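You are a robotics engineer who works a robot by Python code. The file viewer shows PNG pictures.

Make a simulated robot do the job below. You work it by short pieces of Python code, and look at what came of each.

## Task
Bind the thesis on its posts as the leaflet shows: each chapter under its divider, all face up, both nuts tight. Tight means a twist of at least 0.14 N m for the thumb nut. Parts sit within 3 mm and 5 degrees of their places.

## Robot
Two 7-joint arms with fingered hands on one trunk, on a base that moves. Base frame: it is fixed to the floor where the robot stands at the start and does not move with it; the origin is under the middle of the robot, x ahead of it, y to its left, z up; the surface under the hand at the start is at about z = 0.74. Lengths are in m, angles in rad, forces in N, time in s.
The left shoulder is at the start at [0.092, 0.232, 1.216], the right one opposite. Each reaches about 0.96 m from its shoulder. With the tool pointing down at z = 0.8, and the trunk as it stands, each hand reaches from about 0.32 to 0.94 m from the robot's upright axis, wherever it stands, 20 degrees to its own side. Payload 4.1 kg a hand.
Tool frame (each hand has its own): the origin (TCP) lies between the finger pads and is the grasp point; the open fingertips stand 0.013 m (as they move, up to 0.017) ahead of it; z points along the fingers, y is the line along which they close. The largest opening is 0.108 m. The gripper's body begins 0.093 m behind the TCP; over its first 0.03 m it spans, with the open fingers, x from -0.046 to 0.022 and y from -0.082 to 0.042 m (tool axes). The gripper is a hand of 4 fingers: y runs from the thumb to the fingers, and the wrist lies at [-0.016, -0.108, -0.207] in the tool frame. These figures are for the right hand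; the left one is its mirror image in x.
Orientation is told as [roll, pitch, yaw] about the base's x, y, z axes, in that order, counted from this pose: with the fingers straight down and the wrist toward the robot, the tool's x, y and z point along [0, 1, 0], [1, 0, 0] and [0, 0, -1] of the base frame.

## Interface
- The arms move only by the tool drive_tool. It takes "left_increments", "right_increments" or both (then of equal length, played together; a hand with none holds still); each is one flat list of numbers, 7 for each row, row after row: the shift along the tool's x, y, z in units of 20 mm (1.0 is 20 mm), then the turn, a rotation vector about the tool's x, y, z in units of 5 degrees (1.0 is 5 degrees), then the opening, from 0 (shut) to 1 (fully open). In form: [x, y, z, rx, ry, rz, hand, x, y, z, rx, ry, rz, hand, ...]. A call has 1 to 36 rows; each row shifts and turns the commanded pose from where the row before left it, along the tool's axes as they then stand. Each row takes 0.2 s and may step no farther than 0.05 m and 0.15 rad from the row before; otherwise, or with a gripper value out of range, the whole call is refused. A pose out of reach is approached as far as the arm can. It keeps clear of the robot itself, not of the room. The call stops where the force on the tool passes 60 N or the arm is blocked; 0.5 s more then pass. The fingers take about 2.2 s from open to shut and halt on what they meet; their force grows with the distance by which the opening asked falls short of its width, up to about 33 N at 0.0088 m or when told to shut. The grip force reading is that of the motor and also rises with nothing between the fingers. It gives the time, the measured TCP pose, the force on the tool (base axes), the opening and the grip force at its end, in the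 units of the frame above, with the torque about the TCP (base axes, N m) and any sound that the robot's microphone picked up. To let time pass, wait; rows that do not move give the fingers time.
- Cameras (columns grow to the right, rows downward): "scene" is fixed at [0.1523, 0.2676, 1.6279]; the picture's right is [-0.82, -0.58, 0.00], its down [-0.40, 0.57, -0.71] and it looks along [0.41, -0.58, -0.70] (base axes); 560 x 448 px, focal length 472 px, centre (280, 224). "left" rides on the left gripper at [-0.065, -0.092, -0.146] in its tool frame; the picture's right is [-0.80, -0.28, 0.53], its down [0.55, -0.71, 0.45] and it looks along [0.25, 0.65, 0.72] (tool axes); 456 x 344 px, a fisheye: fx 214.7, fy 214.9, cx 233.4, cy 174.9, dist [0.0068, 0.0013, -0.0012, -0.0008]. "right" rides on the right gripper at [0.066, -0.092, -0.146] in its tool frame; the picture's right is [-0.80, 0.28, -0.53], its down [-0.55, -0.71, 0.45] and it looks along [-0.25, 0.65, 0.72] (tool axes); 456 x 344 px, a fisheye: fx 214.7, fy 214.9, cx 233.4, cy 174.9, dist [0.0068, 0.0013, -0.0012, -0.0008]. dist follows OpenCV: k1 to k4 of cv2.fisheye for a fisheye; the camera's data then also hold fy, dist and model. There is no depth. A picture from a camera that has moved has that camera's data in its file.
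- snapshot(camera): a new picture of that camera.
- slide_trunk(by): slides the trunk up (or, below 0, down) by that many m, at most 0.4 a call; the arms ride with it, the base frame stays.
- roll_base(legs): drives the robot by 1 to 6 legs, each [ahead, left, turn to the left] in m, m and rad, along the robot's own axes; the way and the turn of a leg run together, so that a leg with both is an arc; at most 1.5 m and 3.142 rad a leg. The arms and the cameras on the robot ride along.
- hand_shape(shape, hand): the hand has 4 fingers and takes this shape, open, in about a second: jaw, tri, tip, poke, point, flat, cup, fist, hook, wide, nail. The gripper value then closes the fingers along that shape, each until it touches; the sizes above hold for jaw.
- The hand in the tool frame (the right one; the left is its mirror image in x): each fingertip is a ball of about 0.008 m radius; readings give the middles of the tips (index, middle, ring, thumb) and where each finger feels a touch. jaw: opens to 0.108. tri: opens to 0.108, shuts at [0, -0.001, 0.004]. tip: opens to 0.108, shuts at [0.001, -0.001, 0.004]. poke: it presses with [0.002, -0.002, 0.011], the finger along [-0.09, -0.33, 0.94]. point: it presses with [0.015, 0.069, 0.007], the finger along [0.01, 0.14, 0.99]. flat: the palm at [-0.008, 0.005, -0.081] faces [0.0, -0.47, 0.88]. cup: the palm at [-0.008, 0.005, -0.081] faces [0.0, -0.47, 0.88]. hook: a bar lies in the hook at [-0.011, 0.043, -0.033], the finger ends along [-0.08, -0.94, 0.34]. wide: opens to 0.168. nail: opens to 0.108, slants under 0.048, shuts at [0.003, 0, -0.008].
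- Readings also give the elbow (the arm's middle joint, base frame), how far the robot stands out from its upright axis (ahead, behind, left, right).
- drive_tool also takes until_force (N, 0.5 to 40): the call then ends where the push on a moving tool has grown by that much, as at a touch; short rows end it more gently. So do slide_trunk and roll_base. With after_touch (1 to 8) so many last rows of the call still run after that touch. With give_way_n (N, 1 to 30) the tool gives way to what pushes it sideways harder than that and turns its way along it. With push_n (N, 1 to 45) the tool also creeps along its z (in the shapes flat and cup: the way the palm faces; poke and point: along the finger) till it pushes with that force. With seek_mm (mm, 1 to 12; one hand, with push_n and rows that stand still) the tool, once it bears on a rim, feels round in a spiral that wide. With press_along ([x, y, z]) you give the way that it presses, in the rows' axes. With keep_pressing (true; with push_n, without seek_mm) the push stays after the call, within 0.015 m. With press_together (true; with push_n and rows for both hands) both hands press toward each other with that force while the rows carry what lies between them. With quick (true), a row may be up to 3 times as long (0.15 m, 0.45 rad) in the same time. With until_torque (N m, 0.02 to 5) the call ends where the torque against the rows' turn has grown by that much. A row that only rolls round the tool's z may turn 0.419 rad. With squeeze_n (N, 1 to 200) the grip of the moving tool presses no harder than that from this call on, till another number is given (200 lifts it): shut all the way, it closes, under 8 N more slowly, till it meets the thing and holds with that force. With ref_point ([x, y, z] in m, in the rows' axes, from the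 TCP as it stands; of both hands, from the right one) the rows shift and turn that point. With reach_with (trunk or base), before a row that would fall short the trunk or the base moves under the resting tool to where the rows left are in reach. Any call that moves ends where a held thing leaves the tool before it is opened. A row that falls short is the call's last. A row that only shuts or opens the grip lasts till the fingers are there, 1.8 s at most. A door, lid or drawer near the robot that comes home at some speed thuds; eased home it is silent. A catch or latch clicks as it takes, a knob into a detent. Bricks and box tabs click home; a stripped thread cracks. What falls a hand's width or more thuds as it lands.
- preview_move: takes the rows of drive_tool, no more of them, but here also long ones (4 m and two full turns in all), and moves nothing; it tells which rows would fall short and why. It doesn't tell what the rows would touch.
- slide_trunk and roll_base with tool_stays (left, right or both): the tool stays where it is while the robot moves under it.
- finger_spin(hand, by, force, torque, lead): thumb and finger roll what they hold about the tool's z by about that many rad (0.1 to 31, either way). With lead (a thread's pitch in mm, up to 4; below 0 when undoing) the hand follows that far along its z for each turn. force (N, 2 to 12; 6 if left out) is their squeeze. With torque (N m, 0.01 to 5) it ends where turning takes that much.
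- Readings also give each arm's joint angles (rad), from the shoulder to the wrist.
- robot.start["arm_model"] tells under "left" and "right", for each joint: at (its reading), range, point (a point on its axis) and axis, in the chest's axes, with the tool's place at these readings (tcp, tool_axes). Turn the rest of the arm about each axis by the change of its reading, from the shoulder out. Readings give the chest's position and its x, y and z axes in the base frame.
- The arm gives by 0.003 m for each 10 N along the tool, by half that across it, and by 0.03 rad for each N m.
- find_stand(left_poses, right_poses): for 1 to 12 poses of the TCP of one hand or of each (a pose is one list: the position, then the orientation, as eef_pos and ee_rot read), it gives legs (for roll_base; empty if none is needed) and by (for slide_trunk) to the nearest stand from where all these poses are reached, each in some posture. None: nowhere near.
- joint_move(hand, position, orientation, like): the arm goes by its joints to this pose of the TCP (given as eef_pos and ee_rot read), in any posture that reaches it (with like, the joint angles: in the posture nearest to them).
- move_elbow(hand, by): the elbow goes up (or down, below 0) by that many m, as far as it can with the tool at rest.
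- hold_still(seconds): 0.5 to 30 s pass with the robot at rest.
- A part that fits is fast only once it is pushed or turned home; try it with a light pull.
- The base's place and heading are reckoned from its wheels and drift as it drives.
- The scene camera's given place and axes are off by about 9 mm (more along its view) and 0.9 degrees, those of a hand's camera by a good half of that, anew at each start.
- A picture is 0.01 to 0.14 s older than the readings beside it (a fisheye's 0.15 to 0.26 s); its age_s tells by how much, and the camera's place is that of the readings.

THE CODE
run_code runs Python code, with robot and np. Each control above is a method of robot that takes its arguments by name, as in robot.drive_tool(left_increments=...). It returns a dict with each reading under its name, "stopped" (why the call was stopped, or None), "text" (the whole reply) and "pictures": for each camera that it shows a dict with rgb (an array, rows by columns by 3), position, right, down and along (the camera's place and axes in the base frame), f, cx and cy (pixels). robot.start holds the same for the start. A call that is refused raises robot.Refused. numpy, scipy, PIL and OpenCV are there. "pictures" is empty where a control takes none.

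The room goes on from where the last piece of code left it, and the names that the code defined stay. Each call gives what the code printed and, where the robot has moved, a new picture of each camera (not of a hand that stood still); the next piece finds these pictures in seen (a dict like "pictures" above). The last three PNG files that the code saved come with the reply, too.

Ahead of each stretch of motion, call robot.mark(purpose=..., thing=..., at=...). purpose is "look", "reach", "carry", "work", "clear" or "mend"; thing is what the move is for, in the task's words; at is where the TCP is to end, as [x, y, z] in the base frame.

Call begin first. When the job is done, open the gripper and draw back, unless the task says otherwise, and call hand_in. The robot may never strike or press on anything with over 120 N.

Request:
begin()

```text
The code runs in /workdir/runs/start0.
time_s: 0.0
left_eef_pos: [0.654, -0.0702, 1.0706]
left_ee_rot: [0.001, 0.002, 0.001]
left_wrist_force: [-0.3, 0.3, 0.5]
left_torque: [0.02, 0.02, 0.0]
left_opening: 0.1077
left_grasp_force: 0.0
left_shape: jaw
left_fingertips: [[-0.0087, 0.061, 0.0045], [0.0097, 0.0614, 0.0038], [0.0281, 0.0616, 0.0008], [0.0072, -0.0609, 0.002]]
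left_joint angles: [1.695, 0.532, -1.246, 1.456, -2.016, 1.457, -1.852]
left_elbow: [0.468, 0.2723, 1.291]
right_eef_pos: [0.4015, -0.4529, 1.0644]
right_ee_rot: [0.002, 0.002, 0.001]
right_wrist_force: [-0.2, -0.6, -0.2]
right_torque: [-0.01, 0.01, -0.02]
right_opening: 0.1075
right_grasp_force: 0.0
right_shape: jaw
right_fingertips: [[0.0087, 0.0606, 0.0032], [-0.0101, 0.0622, 0.0037], [-0.0277, 0.0619, 0.0002], [-0.007, -0.061, 0.0017]]
right_joint angles: [0.281, 2.55, -0.976, 2.447, 0.148, -0.03, 1.977]
right_elbow: [0.031, -0.4737, 1.4932]
trunk travel left (down, up): [-0.7, 0.24]
robot x, y, heading: [-0.0026, -0.001, 0.004]
stands out: [0.736, 0.289, 0.334, 0.567]
chest position: [0.0039, -0.002, 1.1925]
chest axes: [[1.0, 0.0, -0.0033], [0.0, 1.0, 0.0017], [0.0033, -0.0017, 1.0]]
at 0 s; pictures: scene, right, left
```

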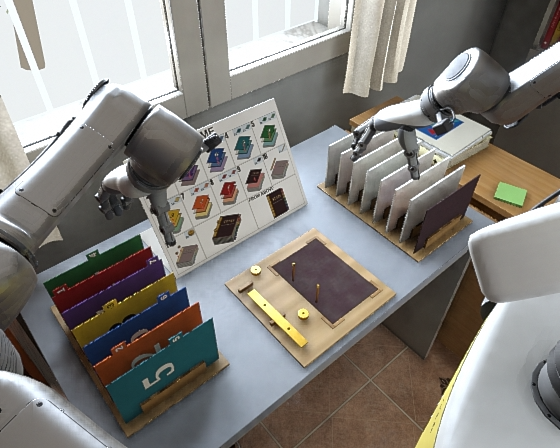

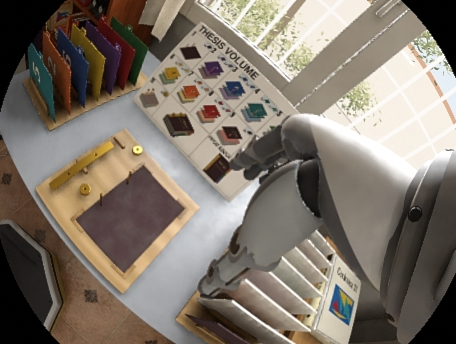

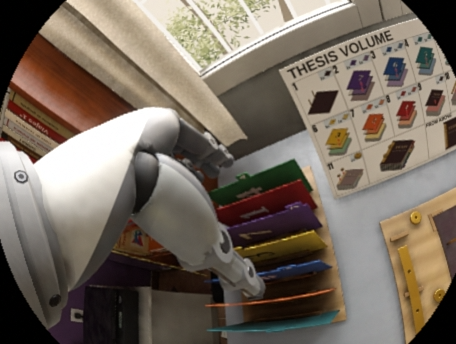

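```python
import numpy as np, cv2, json
from PIL import Image
print(robot.start.keys())
for k,v in robot.start.items():
    if k not in('pictures','text'): print(k, v)
P=robot.start['pictures']
for c,p in P.items():
    print(c,{k:v for k,v in p.items() if k!='rgb'}, p['rgb'].shape)
def up(img,box,s,name):
    x0,y0,x1,y1=box
    im=Image.fromarray(img[y0:y1,x0:x1]).resize((int((x1-x0)*s),int((y1-y0)*s)),Image.LANCZOS)
    im.save(name)
up(P['scene']['rgb'],(0,0,560,448),2.5,'a.png')
up(P['right']['rgb'],(120,10,310,210),6,'b.png')
up(P['left']['rgb'],(270,10,456,210),6,'c.png')
```

```text
dict_keys(['stopped', 'text', 'time_s', 'left_eef_pos', 'left_ee_rot', 'left_wrist_force', 'left_torque', 'left_opening', 'left_grasp_force', 'left_shape', 'left_fingertips', 'left_joint angles', 'left_elbow', 'right_eef_pos', 'right_ee_rot', 'right_wrist_force', 'right_torque', 'right_opening', 'right_grasp_force', 'right_shape', 'right_fingertips', 'right_joint angles', 'right_elbow', 'trunk travel left (down, up)', 'robot x, y, heading', 'stands out', 'chest position', 'chest axes', 'pictures', 'arm_model'])
stopped None
time_s 0.0
left_eef_pos [0.654, -0.0702, 1.0706]
left_ee_rot [0.001, 0.002, 0.001]
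left_wrist_force [-0.3, 0.3, 0.5]
left_torque [0.02, 0.02, 0.0]
left_opening 0.1077
left_grasp_force 0.0
left_shape jaw
left_fingertips [[-0.0087, 0.061, 0.0045], [0.0097, 0.0614, 0.0038], [0.0281, 0.0616, 0.0008], [0.0072, -0.0609, 0.002]]
left_joint angles [1.695, 0.532, -1.246, 1.456, -2.016, 1.457, -1.852]
left_elbow [0.468, 0.2723, 1.291]
right_eef_pos [0.4015, -0.4529, 1.0644]
right_ee_rot [0.002, 0.002, 0.001]
right_wrist_force [-0.2, -0.6, -0.2]
right_torque [-0.01, 0.01, -0.02]
right_opening 0.1075
right_grasp_force 0.0
right_shape jaw
right_fingertips [[0.0087, 0.0606, 0.0032], [-0.0101, 0.0622, 0.0037], [-0.0277, 0.0619, 0.0002], [-0.007, -0.061, 0.0017]]
right_joint angles [0.281, 2.55, -0.976, 2.447, 0.148, -0.03, 1.977]
right_elbow [0.031, -0.4737, 1.4932]
trunk travel left (down, up) [-0.7, 0.24]
robot x, y, heading [-0.0026, -0.001, 0.004]
stands out [0.736, 0.289, 0.334, 0.567]
chest position [0.0039, -0.002, 1.1925]
chest axes [[1.0, 0.0, -0.0033], [0.0, 1.0, 0.0017], [0.0033, -0.0017, 1.0]]
arm_model {'left': {'at': [1.69419, 0.53233, -1.24617, 1.45473, -2.01516, 1.45718, -1.85127], 'range': [[-1.15192, 2.96706], [-0.40143, 2.56563], [-2.56563, 2.56563], [0.03491, 2.51327], [-2.86234, 2.86234], [-2.00713, 2.00713], [-3.00197, 3.00197]], 'point': [[0.0661, 0.1677, 0.0002], [0.0876, 0.2341, 0.0235], [0.1985, 0.2553, 0.0448], [0.4627, 0.2739, 0.0963], [0.5227, 0.1824, 0.1102], [0.5374, -0.05, 0.09], [0.5708, -0.0501, 0.0463]], 'axis': [[0.001, -0.9558, -0.2939], [-0.1263, -0.2916, 0.9482], [-0.9651, -0.1848, -0.1854], [0.1928, -0.0229, -0.981], [-0.2876, 0.9545, -0.0788], [0.7642, 0.2783, 0.5819], [-0.6062, 0.0018, 0.7953]], 'slides': [False, False, False, False, False, False, False], 'tcp': [0.6468, -0.0666, -0.1163], 'tool_axes': [[-0.0002, 1.0, -0.0024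], [1.0, 0.0002, 0.0055], [0.0055, -0.0024, -1.0]]}, 'right': {'at': [0.28152, 2.55062, -0.97634, 2.4473, 0.14888, -0.03054, 1.97763], 'range': [[-1.15192, 2.96706], [-0.40143, 2.56563], [-2.56563, 2.56563], [0.03491, 2.51327], [-2.86234, 2.86234], [-2.00713, 2.00713], [-3.00197, 3.00197]], 'point': [[0.0661, -0.1636, 0.0008], [0.0721, -0.2369, 0.0018], [0.0518, -0.3016, 0.0945], [0.0269, -0.4726, 0.3018], [0.1037, -0.4965, 0.2264], [0.285, -0.4647, 0.0823], [0.3183, -0.4648, 0.0386]], 'axis': [[-0.001, -0.9548, 0.2972], [-0.9598, -0.0826, -0.2684], [-0.1773, -0.5631, 0.8071], [0.6731, 0.5289, 0.5169], [0.5957, 0.0265, -0.8028], [0.7307, 0.3972, 0.5553], [0.6056, -0.0015, -0.7958]], 'slides': [False, False, False, False, False, False, False], 'tcp': [0.3942, -0.4489, -0.1241], 'tool_axes': [[-0.0004, 1.0, -0.0022], [1.0, 0.0004, 0.0047], [0.0047, -0.0022, -1.0]]}}
scene {'position': array([0.1523, 0.2676, 1.6279]), 'right': array([-0.8172, -0.5763,  0.    ]), 'down': array([-0.4042,  0.5732, -0.7128]), 'along': array([ 0.4108, -0.5825, -0.7013]), 'f': 471.9, 'cx': 280.0, 'cy': 224.0, 'age_s': 0.047} (448, 560, 3)
right {'position': array([ 0.3098, -0.3864,  1.2097]), 'right': array([ 0.2865, -0.7973,  0.5312]), 'down': array([-0.7062, -0.5504, -0.4453]), 'along': array([ 0.6474, -0.2475, -0.7208]), 'f': 214.7, 'cx': 233.4, 'cy': 174.9, 'fy': 214.9, 'dist': array([ 0.0068,  0.0013, -0.0012, -0.0008]), 'model': 'fisheye', 'age_s': 0.162} (344, 456, 3)
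left {'position': array([ 0.5613, -0.1362,  1.2174]), 'right': array([-0.2826, -0.7978, -0.5325]), 'down': array([-0.7065,  0.5486, -0.4471]), 'along': array([ 0.6489,  0.2499, -0.7187]), 'f': 214.7, 'cx': 233.4, 'cy': 174.9, 'fy': 214.9, 'dist': array([ 0.0068,  0.0013, -0.0012, -0.0008]), 'model': 'fisheye', 'age_s': 0.201} (344, 456, 3)
at 0 s; pictures: a.png, b.png, c.png
```

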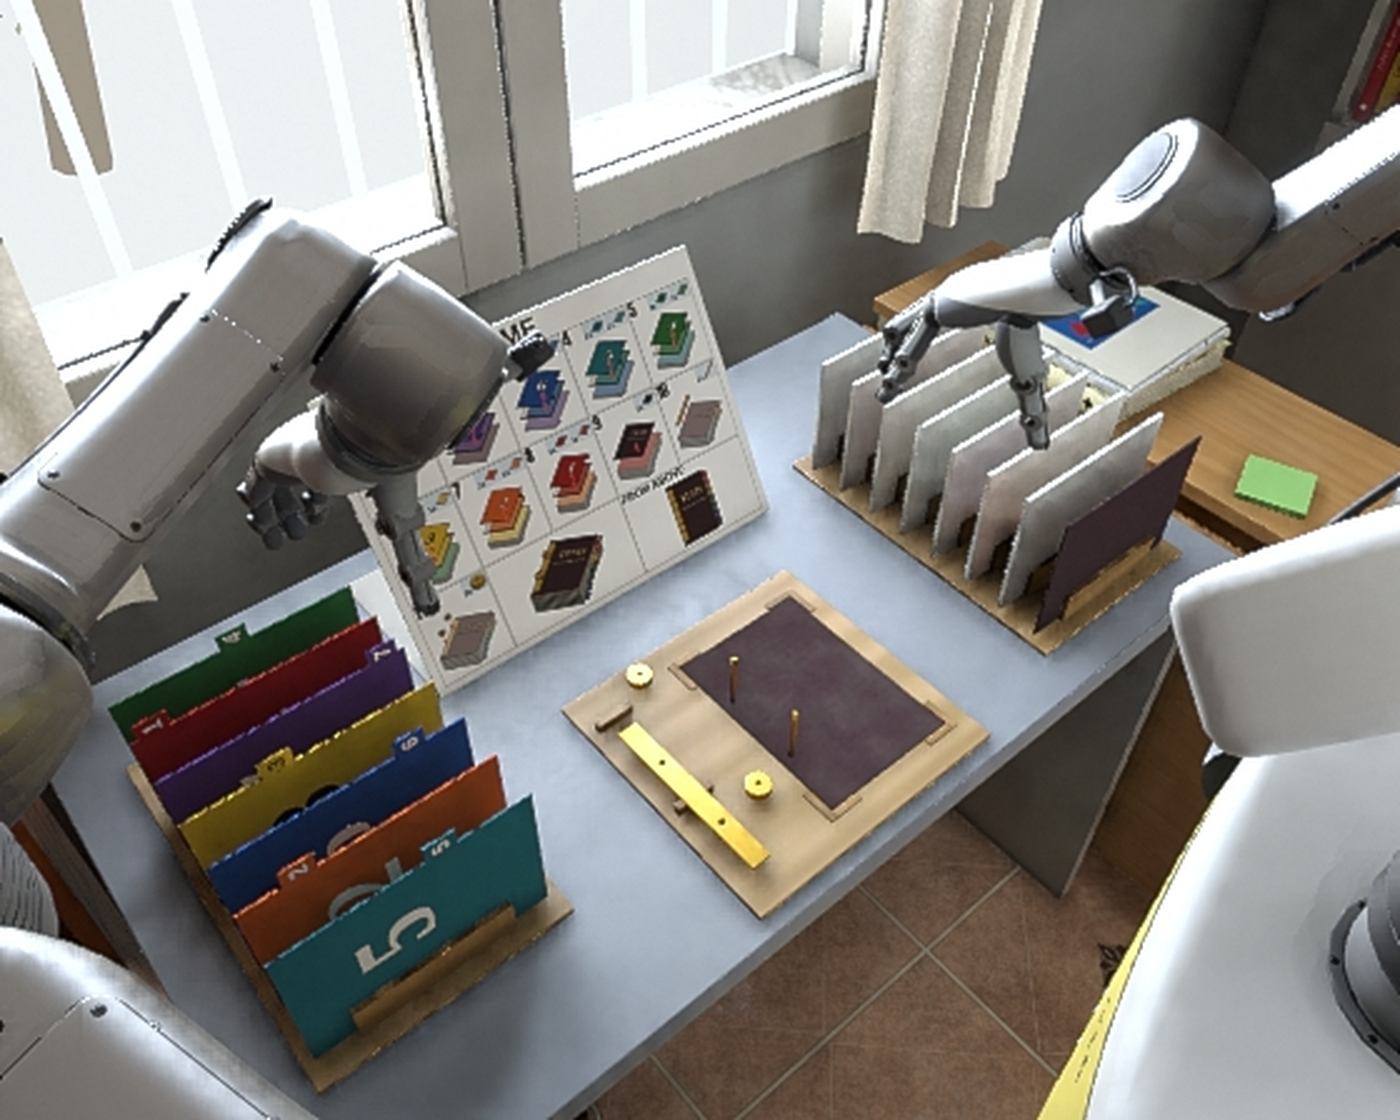

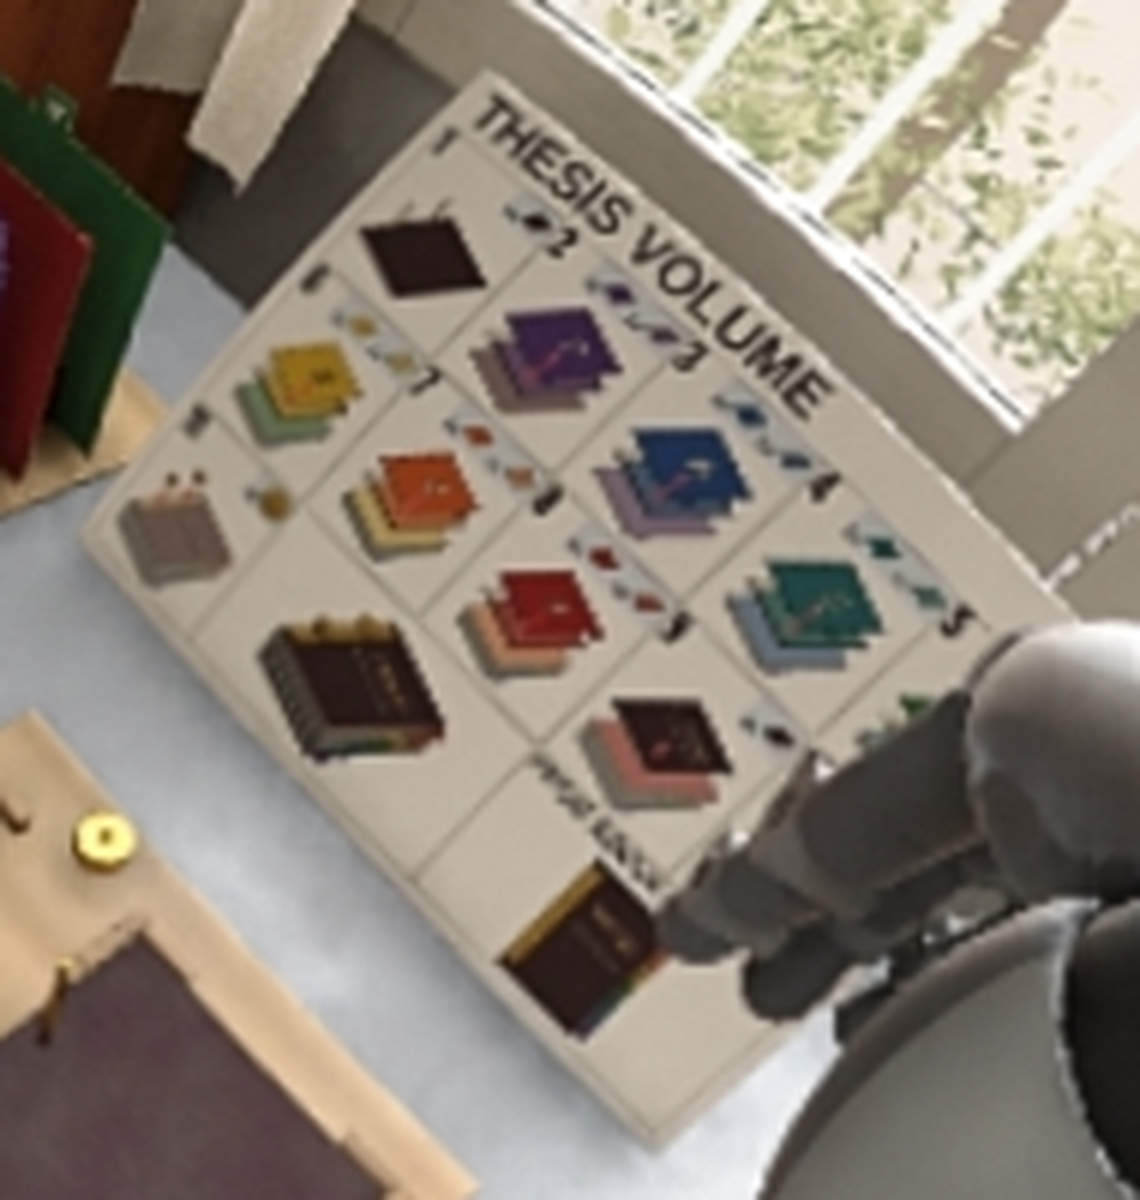

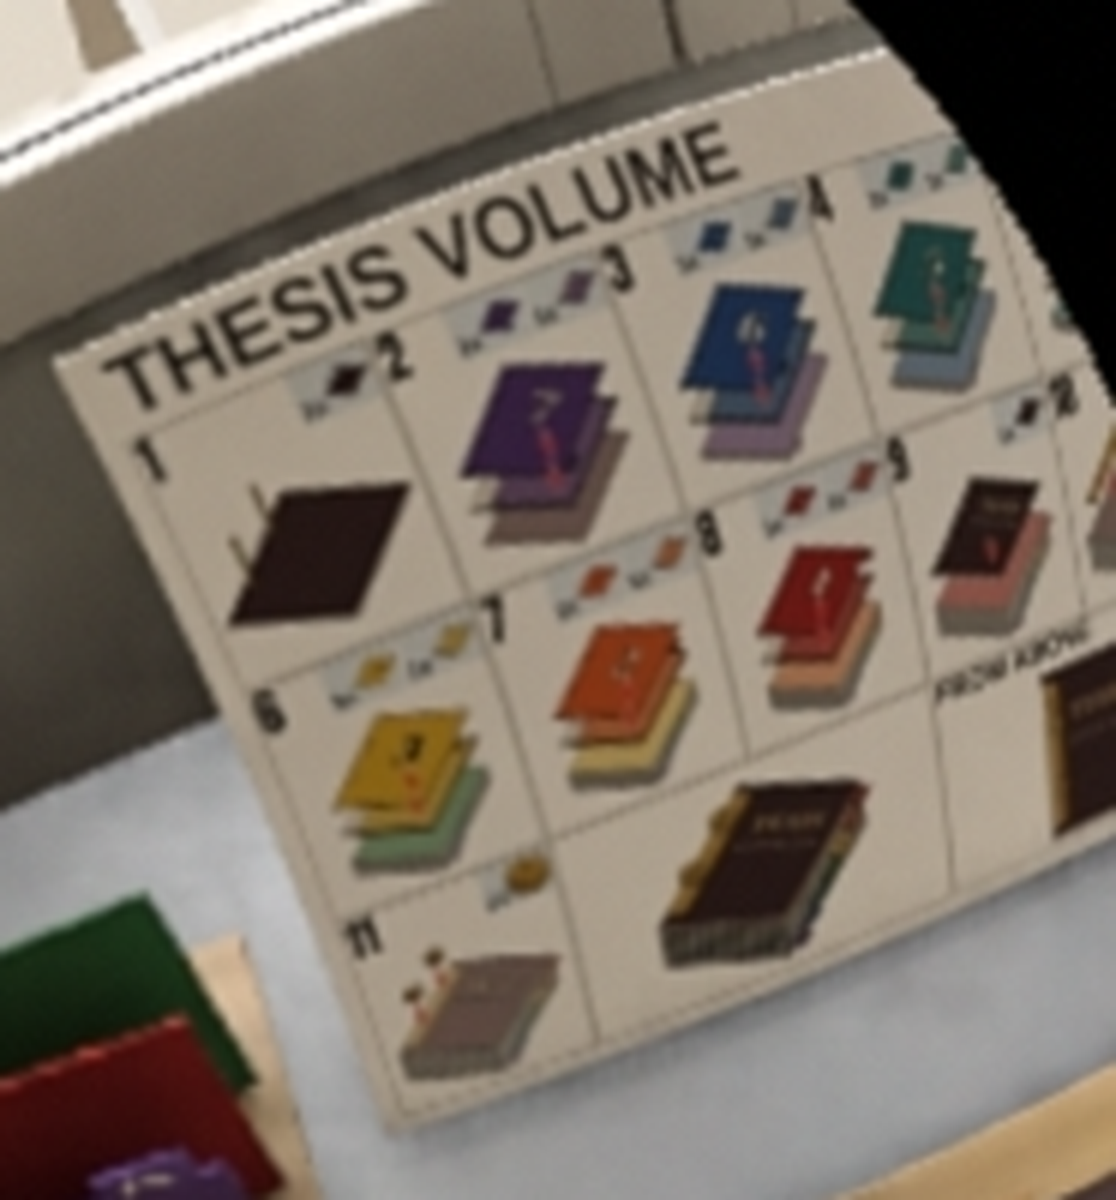

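```python
from scipy.spatial.transform import Rotation as Rot
def camR(p): return np.array([p['right'],p['down'],p['along']],float)
def ray(p,u,v):
    if p.get('model')=='fisheye':
        x=(u-p['cx'])/p['f']; y=(v-p['cy'])/p['fy']; td=np.hypot(x,y); k=p['dist']; t=td
        for _ in range(10):
            t=td/(1+k[0]*t**2+k[1]*t**4+k[2]*t**6+k[3]*t**8)
        d=np.array([x/max(td,1e-9)*np.sin(t),y/max(td,1e-9)*np.sin(t),np.cos(t)])
    else:
        d=np.array([(u-p['cx'])/p['f'],(v-p['cy'])/p['f'],1.]); d/=np.linalg.norm(d)
    d=camR(p).T@d
    return np.array(p['position'],float), d/np.linalg.norm(d)
def proj(p,X):
    X=np.asarray(X,float); c=(X-p['position'])@camR(p).T
    if p.get('model')=='fisheye':
        r=np.hypot(c[...,0],c[...,1]); t=np.arctan2(r,c[...,2]); k=p['dist']
        td=t*(1+k[0]*t**2+k[1]*t**4+k[2]*t**6+k[3]*t**8)
        s=td/np.maximum(r,1e-9)
        return np.stack([p['cx']+p['f']*c[...,0]*s,p['cy']+p['fy']*c[...,1]*s],-1)
    return np.stack([p['cx']+p['f']*c[...,0]/c[...,2],p['cy']+p['f']*c[...,1]/c[...,2]],-1)
def onz(p,u,v,z):
    o,d=ray(p,u,v); return o+d*(z-o[2])/d[2]
def tri(obs):
    A=np.zeros((3,3));b=np.zeros(3)
    for p,u,v in obs:
        o,d=ray(p,u,v); M=np.eye(3)-np.outer(d,d); A+=M;b+=M@o
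    X=np.linalg.solve(A,b)
    return X,[np.round(proj(p,X)-[u,v],1) for p,u,v in obs]
def crop(p,box,s,name,grid=10):
    from PIL import ImageDraw
    img=p['rgb'] if isinstance(p,dict) else p
    x0,y0,x1,y1=box
    im=Image.fromarray(img[y0:y1,x0:x1]).resize((int((x1-x0)*s),int((y1-y0)*s)),Image.BICUBIC)
    d=ImageDraw.Draw(im)
    if grid:
        for x in range((x0//grid+1)*grid,x1,grid):
            X=(x-x0+.5)*s; d.line([X,0,X,8],fill=(255,0,0)); d.text((X+2,8),str(x),fill=(255,0,0))
        for y in range((y0//grid+1)*grid,y1,grid):
            Y=(y-y0+.5)*s; d.line([0,Y,8,Y],fill=(255,0,0)); d.text((10,Y-5),str(y),fill=(255,0,0))
    if name: im.save(name)
    return im
np.set_printoptions(precision=4,suppress=True,linewidth=160)
S0,R0,L0=P['scene'],P['right'],P['left']
crop(S0,(310,110,490,270),7,'a.png')
crop(S0,(215,220,405,375),7,'b.png')
crop(S0,(35,225,240,445),6,'c.png')
```

```text
at 0 s; pictures: a.png, b.png, c.png
```

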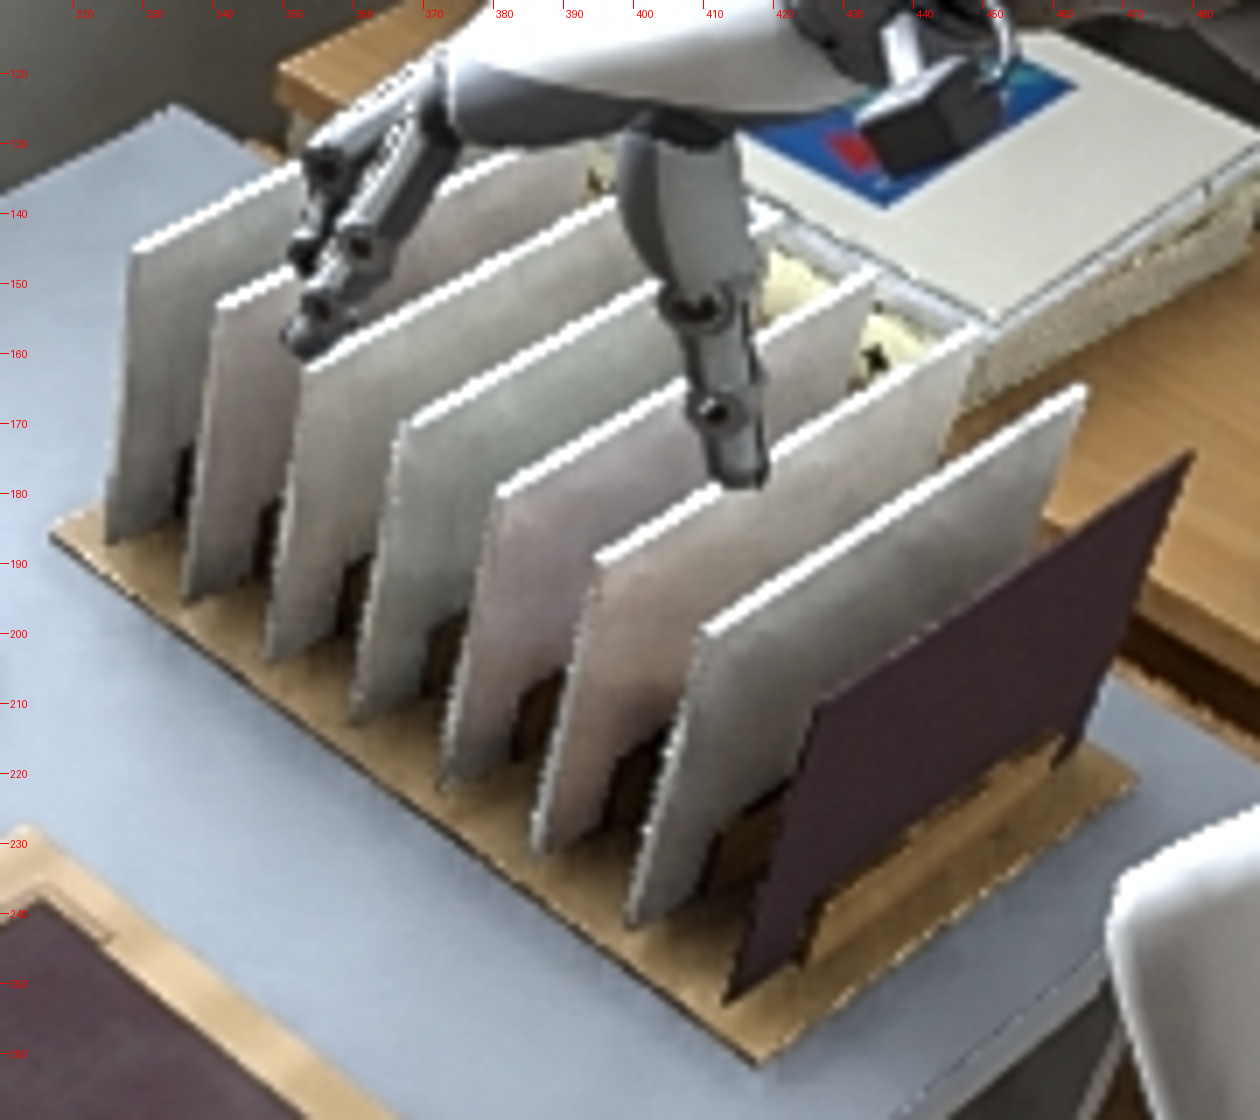

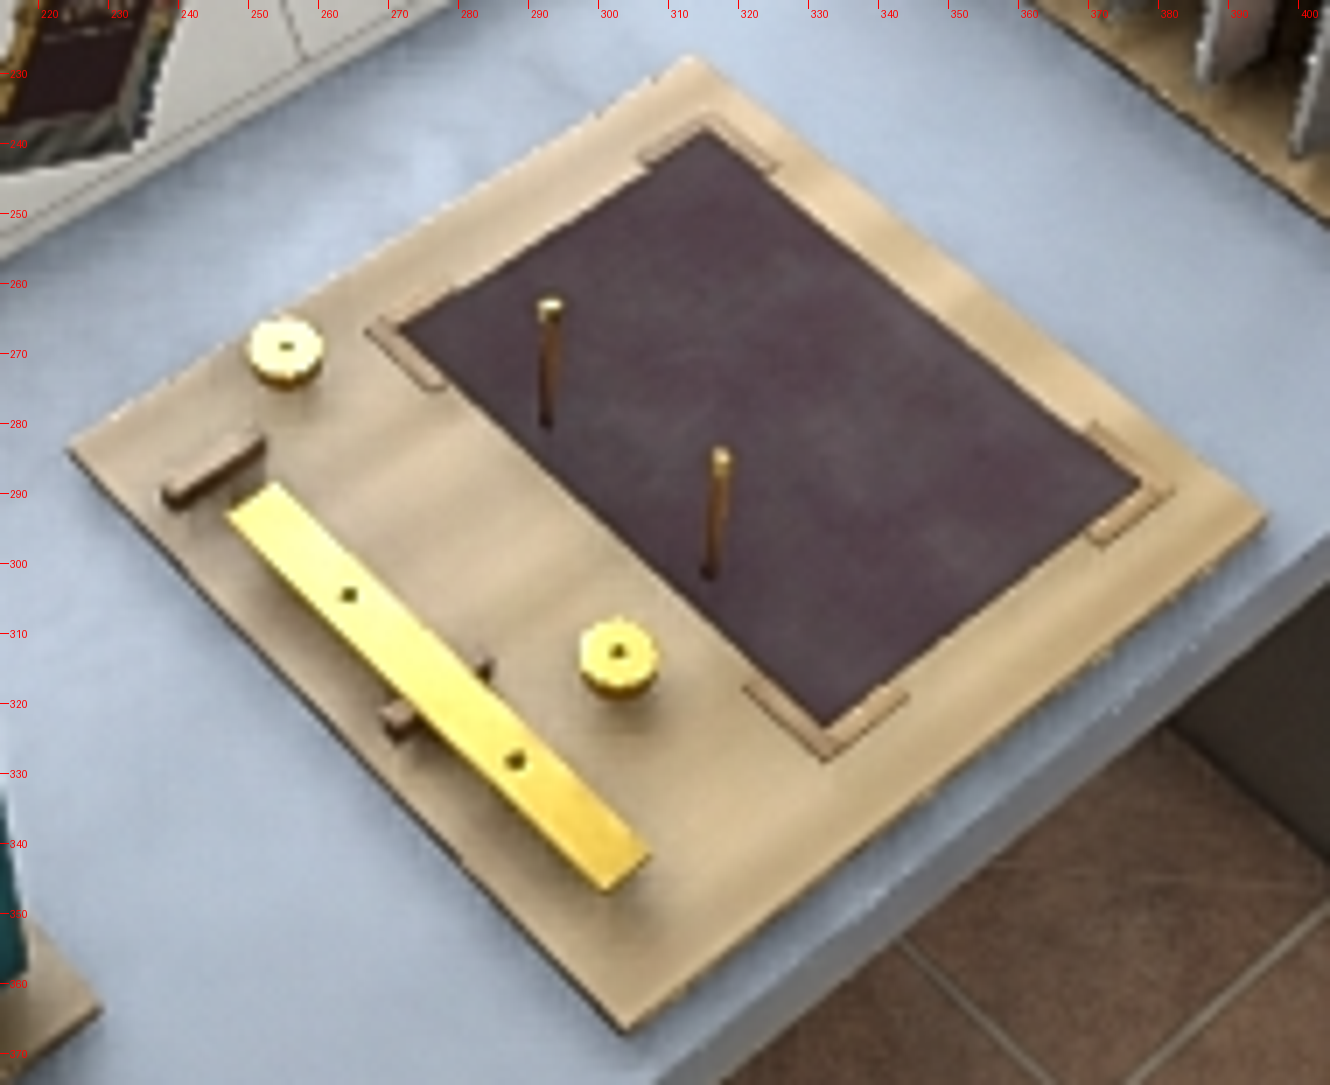

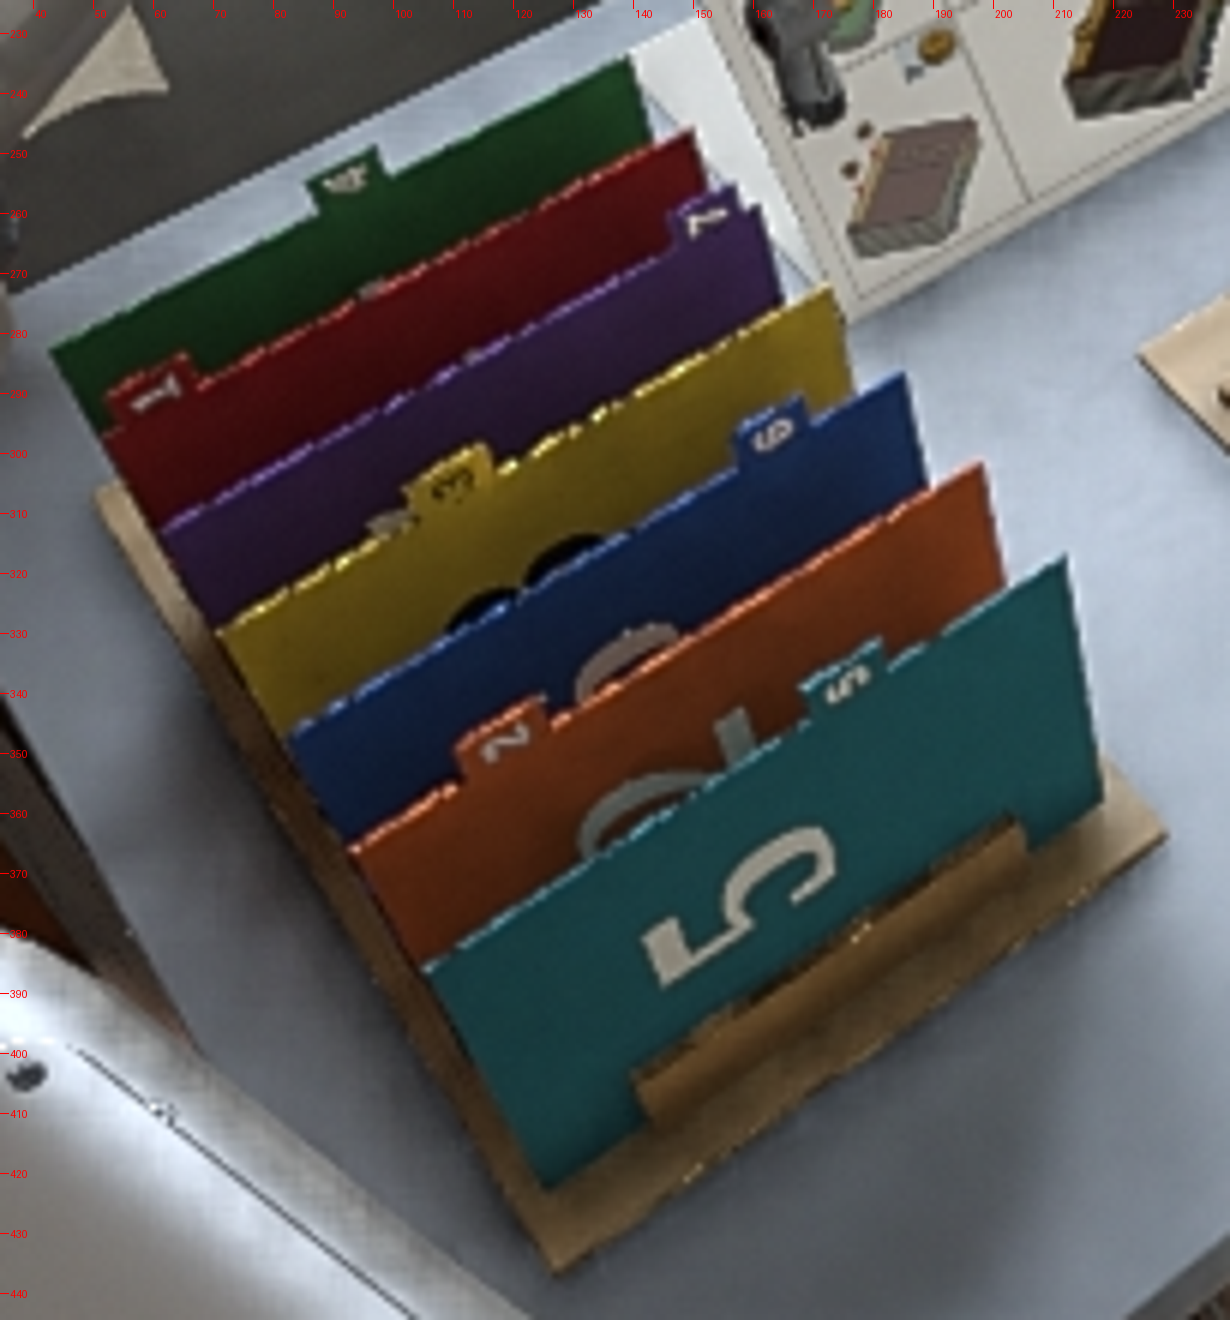

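```python
crop(R0,(30,120,205,300),7,'a.png')
crop(R0,(10,5,160,140),8,'b.png')
crop(L0,(195,150,456,344),5,'c.png')
```

```text
at 0 s; pictures: a.png, b.png, c.png
```

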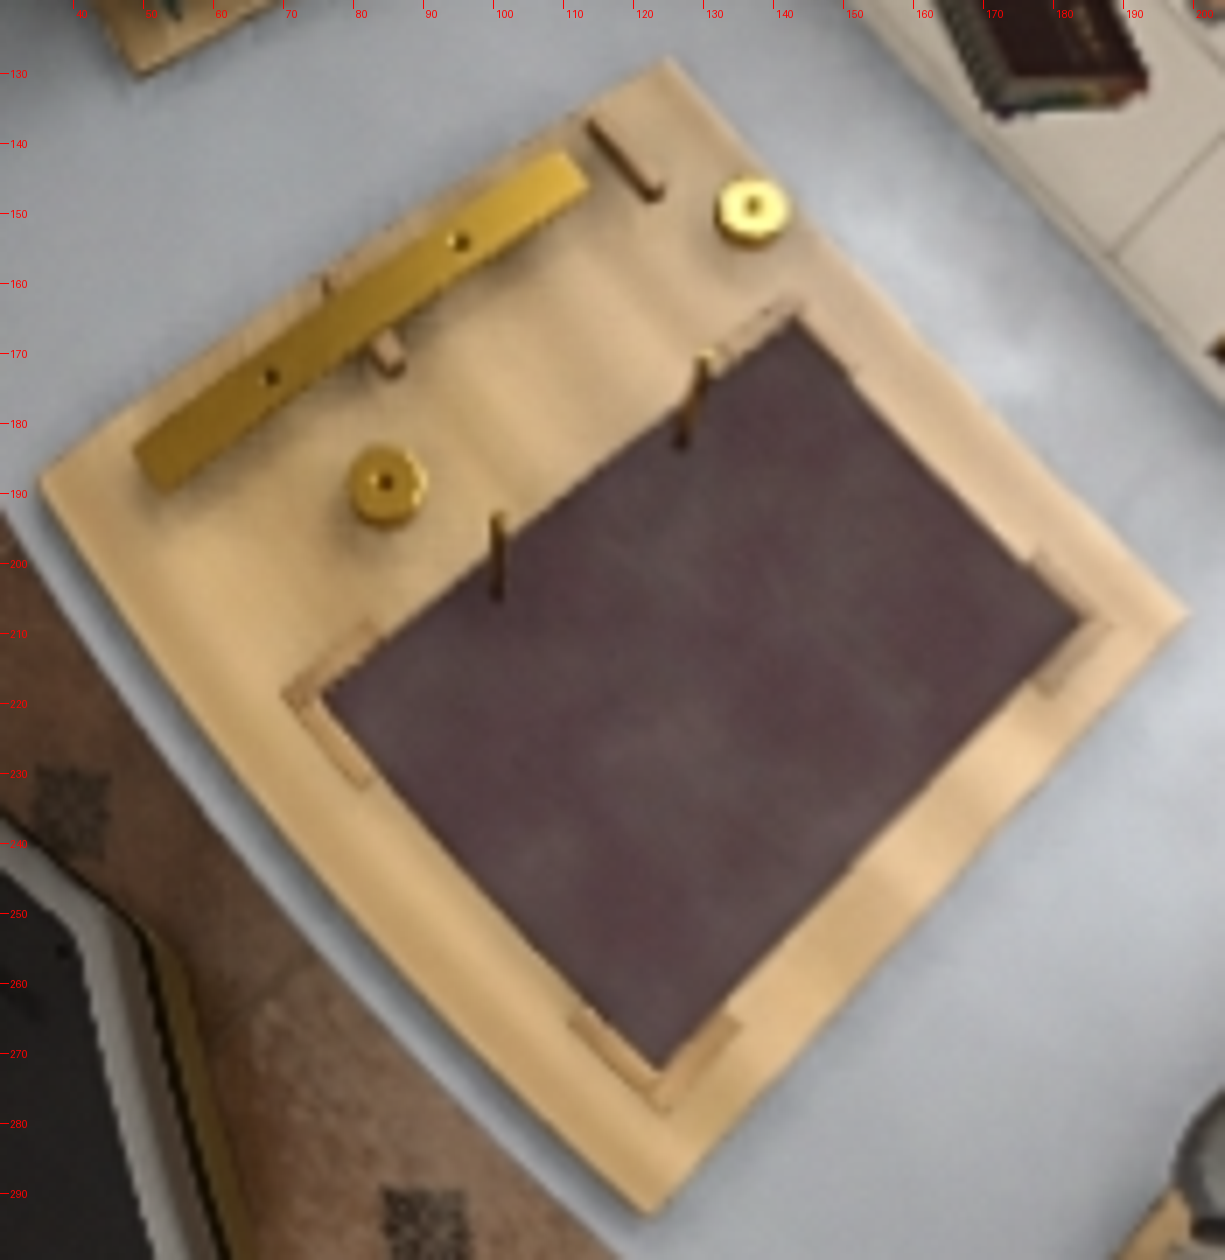

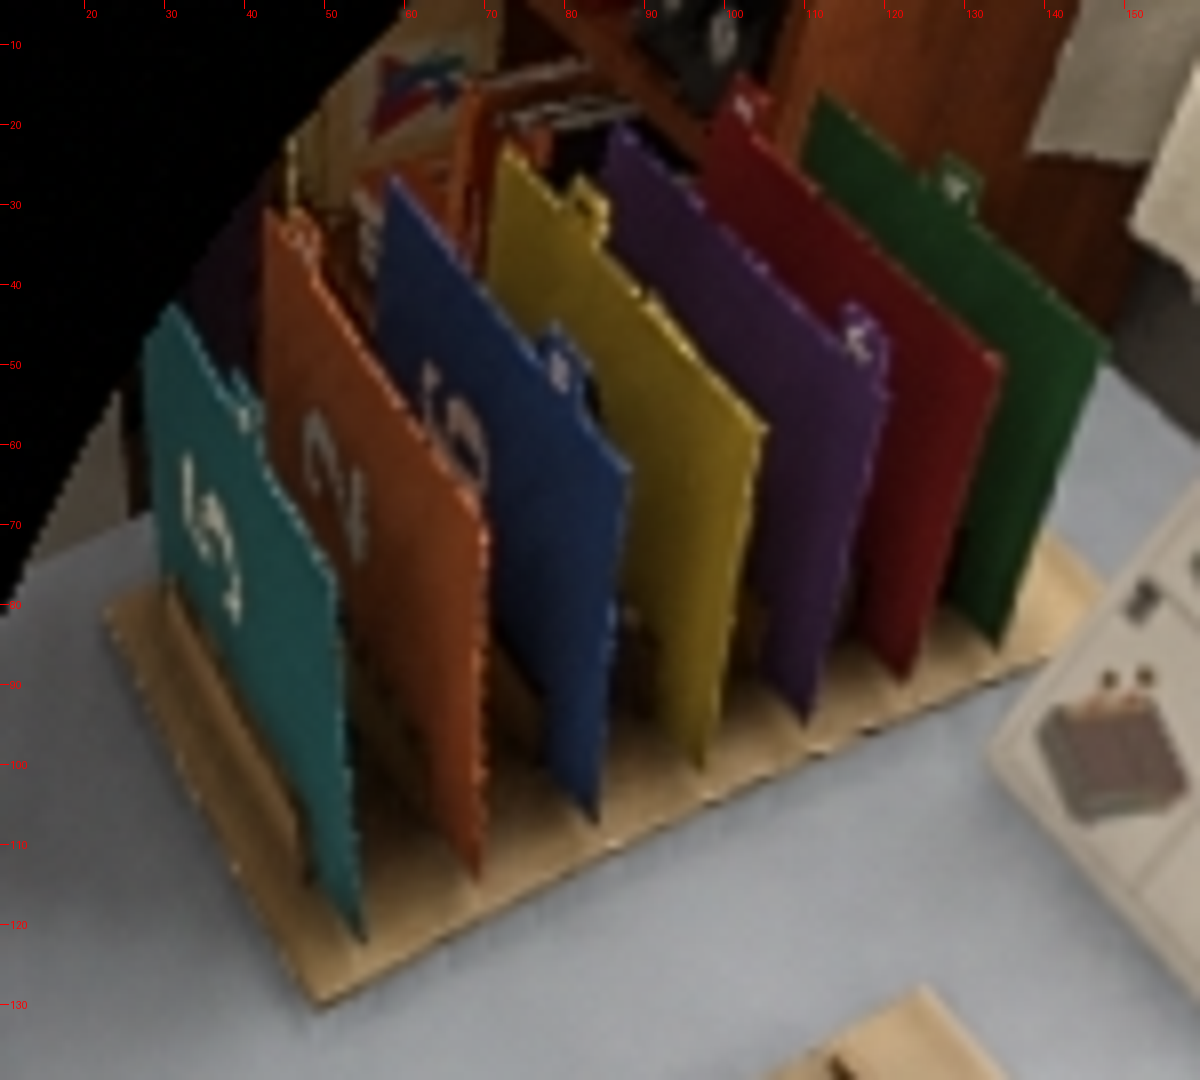

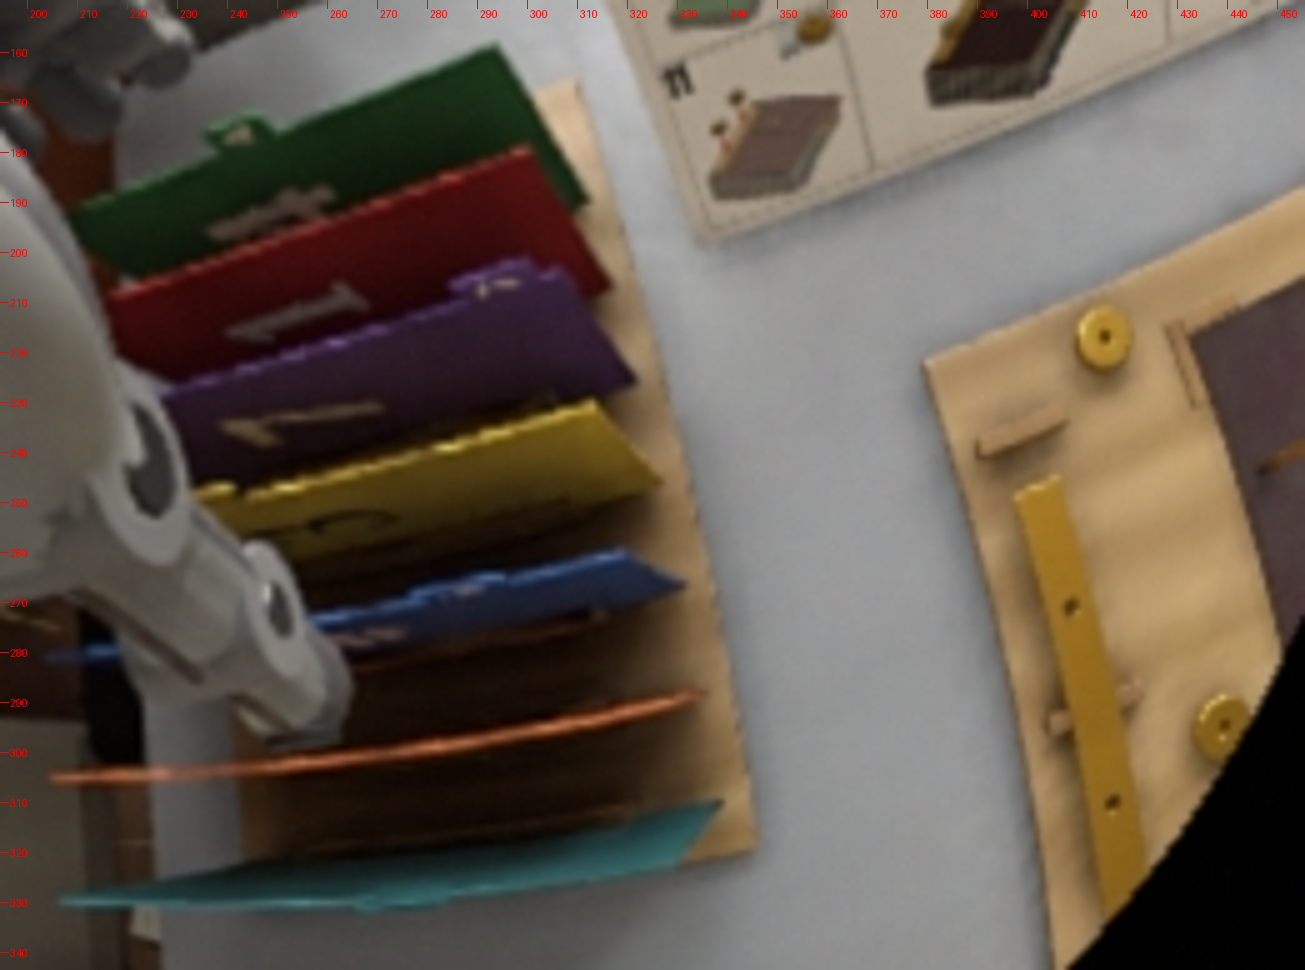

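```python
def px(o,s): return lambda X,Y:(o[0]+X/s-.5,o[1]+Y/s-.5)
sb=px((215,220),7); rb=px((30,120),7); lb=px((195,150),5); sd=px((35,225),6); rd=px((10,5),8); sc=px((310,110),7)
pts={
'bFR':[(S0,*sb(692,55)),(R0,*rb(1190,615))],
'bFL':[(S0,*sb(68,450)),(R0,*rb(668,58)),(L0,*lb(924,362))],
'bNL':[(S0,*sb(625,1030)),(R0,*rb(40,485))],
'bNR':[(S0,*sb(1268,515)),(R0,*rb(652,1217))],
'cFR':[(S0,*sb(705,128)),(R0,*rb(1083,620))],
'cFL':[(S0,*sb(398,327)),(R0,*rb(795,317)),(L0,*lb(1192,338))],
'cNL':[(S0,*sb(825,727)),(R0,*rb(322,693))],
'cNR':[(S0,*sb(1142,482)),(R0,*rb(660,1070))],
'p1t':[(S0,*sb(550,305)),(R0,*rb(705,355))],
'p1b':[(S0,*sb(546,425)),(R0,*rb(682,443)),(L0,*lb(1263,470))],
'p2t':[(S0,*sb(722,455)),(R0,*rb(499,513))],
'p2b':[(S0,*sb(709,575)),(R0,*rb(497,597))],
'n1':[(S0,*sb(287,346)),(R0,*rb(753,206)),(L0,*lb(1104,337))],
'n2':[(S0,*sb(619,651)),(R0,*rb(386,482)),(L0,*lb(1224,725))],
'h1':[(S0,*sb(349,595)),(R0,*rb(461,241)),(L0,*lb(1071,606))],
'h2':[(S0,*sb(516,761)),(R0,*rb(271,377)),(L0,*lb(1113,802))],
'barFL':[(S0,*sb(228,515)),(R0,*rb(563,148)),(L0,*lb(1015,495))],
'barFR':[(S0,*sb(274,482)),(R0,*rb(590,183)),(L0,*lb(1058,476))],
'barNR':[(S0,*sb(650,856)),(R0,*rb(166,495))],
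'barNL':[(S0,*sb(606,891)),(R0,*rb(133,453))],
'd5R':[(S0,*sd(1066,555)),(R0,*rd(333,578)),(L0,*lb(680,862))],
'd5L':[(S0,*sd(424,968)),(R0,*rd(172,303)),(L0,*lb(60,902))],
'd5Rb':[(S0,*sd(1103,797)),(R0,*rd(364,942)),(L0,*lb(722,801))],
'd2R':[(S0,*sd(983,462)),(R0,*rd(486,515))],
'd2L':[(S0,*sd(350,850)),(R0,*rd(268,210)),(L0,*lb(52,778))],
'd6R':[(S0,*sd(904,372)),(R0,*rd(629,468)),(L0,*lb(622,550))],
'd6L':[(S0,*sd(288,737)),(R0,*rd(391,175)),(L0,*lb(46,657))],
'd3R':[(S0,*sd(829,287)),(R0,*rd(765,428)),(L0,*lb(594,401))],
'd3L':[(S0,*sd(218,632)),(R0,*rd(506,143))],
'd7R':[(S0,*sd(759,205)),(R0,*rd(888,385)),(L0,*lb(560,268))],
'd7L':[(S0,*sd(160,532)),(R0,*rd(617,121))],
'd1R':[(S0,*sd(692,130)),(R0,*rd(1000,357)),(L0,*lb(527,147))],
'd4R':[(S0,*sd(628,57)),(R0,*rd(1108,347)),(L0,*lb(494,45))],
'd4L':[(S0,*sd(48,350)),(R0,*rd(822,92))],
'd4Rb':[(R0,*rd(998,648)),(L0,*lb(588,203))],
'rackNR':[(S0,*sd(1168,832)),(R0,*rd(320,1006)),(L0,*lb(757,848))],
'rackNL':[(S0,*sd(556,1272)),(R0,*rd(104,612))],
}
W={}
for k,o in pts.items():
    X,e=tri(o); W[k]=X; print(k,X,e)
```

```text
bFR [ 0.5767 -0.4947  0.7532] [array([2.1, 2.4]), array([ 2. , -2.6])]
bFL [ 0.6459 -0.2221  0.7566] [array([3.8, 0.7]), array([ 2.5, -1.4]), array([-3.4,  1.8])]
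bNL [ 0.3815 -0.1509  0.753 ] [array([2.9, 1.8]), array([ 1.4, -2.8])]
bNR [ 0.3095 -0.4222  0.7616] [array([2.6, 0.6]), array([ 0.4, -2.9])]
cFR [ 0.5489 -0.4597  0.7607] [array([2.3, 2.4]), array([ 2. , -2.9])]
cFL [ 0.5818 -0.3226  0.7661] [array([4.1, 0.7]), array([ 2.3, -2.4]), array([-2.9,  1.5])]
cNL [ 0.3859 -0.2683  0.7602] [array([2.4, 1.3]), array([ 1.2, -2.5])]
cNR [ 0.348  -0.4062  0.7662] [array([2.4, 0.9]), array([ 0.7, -2.7])]
p1t [ 0.5212 -0.315   0.8202] [array([2.2, 2.3]), array([ 2.1, -2.9])]
p1b [ 0.5188 -0.3176  0.7655] [array([3.8, 0.2]), array([ 2.3, -2.3]), array([-2.7,  1.8])]
p2t [ 0.4443 -0.2954  0.8222] [array([2.3, 1.7]), array([ 1.7, -2.9])]
p2b [ 0.4438 -0.2955  0.76  ] [array([2.8, 1.9]), array([ 1.6, -3.1])]
n1 [ 0.6048 -0.2885  0.7728] [array([3.6, 1. ]), array([ 2.7, -2.1]), array([-2.7,  1.8])]
n2 [ 0.4476 -0.2518  0.7733] [array([3.8, 0.1]), array([ 2.4, -2.3]), array([-2.8,  1.8])]
h1 [ 0.527  -0.2195  0.774 ] [array([4. , 0.5]), array([ 2.6, -2. ]), array([-3.2,  1.7])]
h2 [ 0.4507 -0.2009  0.7734] [array([4.2, 0.1]), array([ 2.2, -2. ]), array([-3.2,  1.4])]
barFL [ 0.5775 -0.2226  0.7729] [array([4. , 0.7]), array([ 2.2, -1.7]), array([-3.3,  1.2])]
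barFR [ 0.5723 -0.24    0.7754] [array([3.9, 0.7]), array([ 2.6, -2. ]), array([-3.2,  1.8])]
barNR [ 0.4023 -0.1944  0.7685] [array([2.6, 1.7]), array([ 1.4, -2.7])]
barNL [ 0.4059 -0.177   0.7688] [array([2.8, 1.8]), array([ 1.6, -2.8])]
d5R [ 0.5317 -0.0697  0.9015] [array([4.5, 0.7]), array([ 2.4, -0.8]), array([-5.3,  0.8])]
d5L [0.5911 0.1329 0.8848] [array([4.8, 4.6]), array([-0.2, -3.6]), array([ 1.7, -4.3])]
d5Rb [ 0.5327 -0.0684  0.7579] [array([4.2, 1. ]), array([ 2.1, -1.2]), array([-3.2,  0.7])]
d2R [ 0.5785 -0.0758  0.9006] [array([1.5, 2.1]), array([ 1.6, -1.7])]
d2L [0.6316 0.123  0.8975] [array([3.8, 3. ]), array([ 1.8, -0.9]), array([-2.4, -0.6])]
d6R [ 0.6215 -0.0919  0.9   ] [array([3.7, 1.2]), array([ 2.6, -0.7]), array([-4.6,  1.3])]
d6L [0.6761 0.1105 0.8977] [array([2.9, 2.7]), array([ 1.7, -0.8]), array([-1.9, -0.3])]
d3R [ 0.6667 -0.104   0.8991] [array([3.7, 1.2]), array([ 2.7, -0.6]), array([-4.8,  1.6])]
d3L [0.7216 0.1019 0.9   ] [array([1.6, 2.9]), array([ 1.6, -1.5])]
d7R [ 0.7098 -0.1149  0.9021] [array([3.5, 1.1]), array([ 2.7, -0.4]), array([-4.7,  1.8])]
d7L [0.7658 0.0898 0.8998] [array([1.5, 3. ]), array([ 1.6, -1.4])]
d1R [ 0.7539 -0.1259  0.9021] [array([3.3, 1.1]), array([ 2.8, -0.4]), array([-4.5,  2.2])]
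d4R [ 0.8012 -0.138   0.8975] [array([3., 2.]), array([ 2.8, -0.8]), array([-3.3,  1.5])]
d4L [0.8563 0.0666 0.8978] [array([1.4, 3.2]), array([ 1.7, -1.4])]
d4Rb [ 0.7892 -0.14    0.7609] [array([ 1.8, -0.4]), array([-0.3,  2.5])]
rackNR [ 0.5079 -0.0729  0.7543] [array([4.3, 0.8]), array([ 1.9, -1.3]), array([-3.3,  0.5])]
rackNL [0.567  0.1503 0.752 ] [array([2.7, 3. ]), array([ 1.6, -1.9])]
at 0 s; pictures: none, as the robot has not moved
```

```python
crop(R0,(165,215,375,344),6,'a.png')
```

```text
at 0 s; pictures: a.png
```

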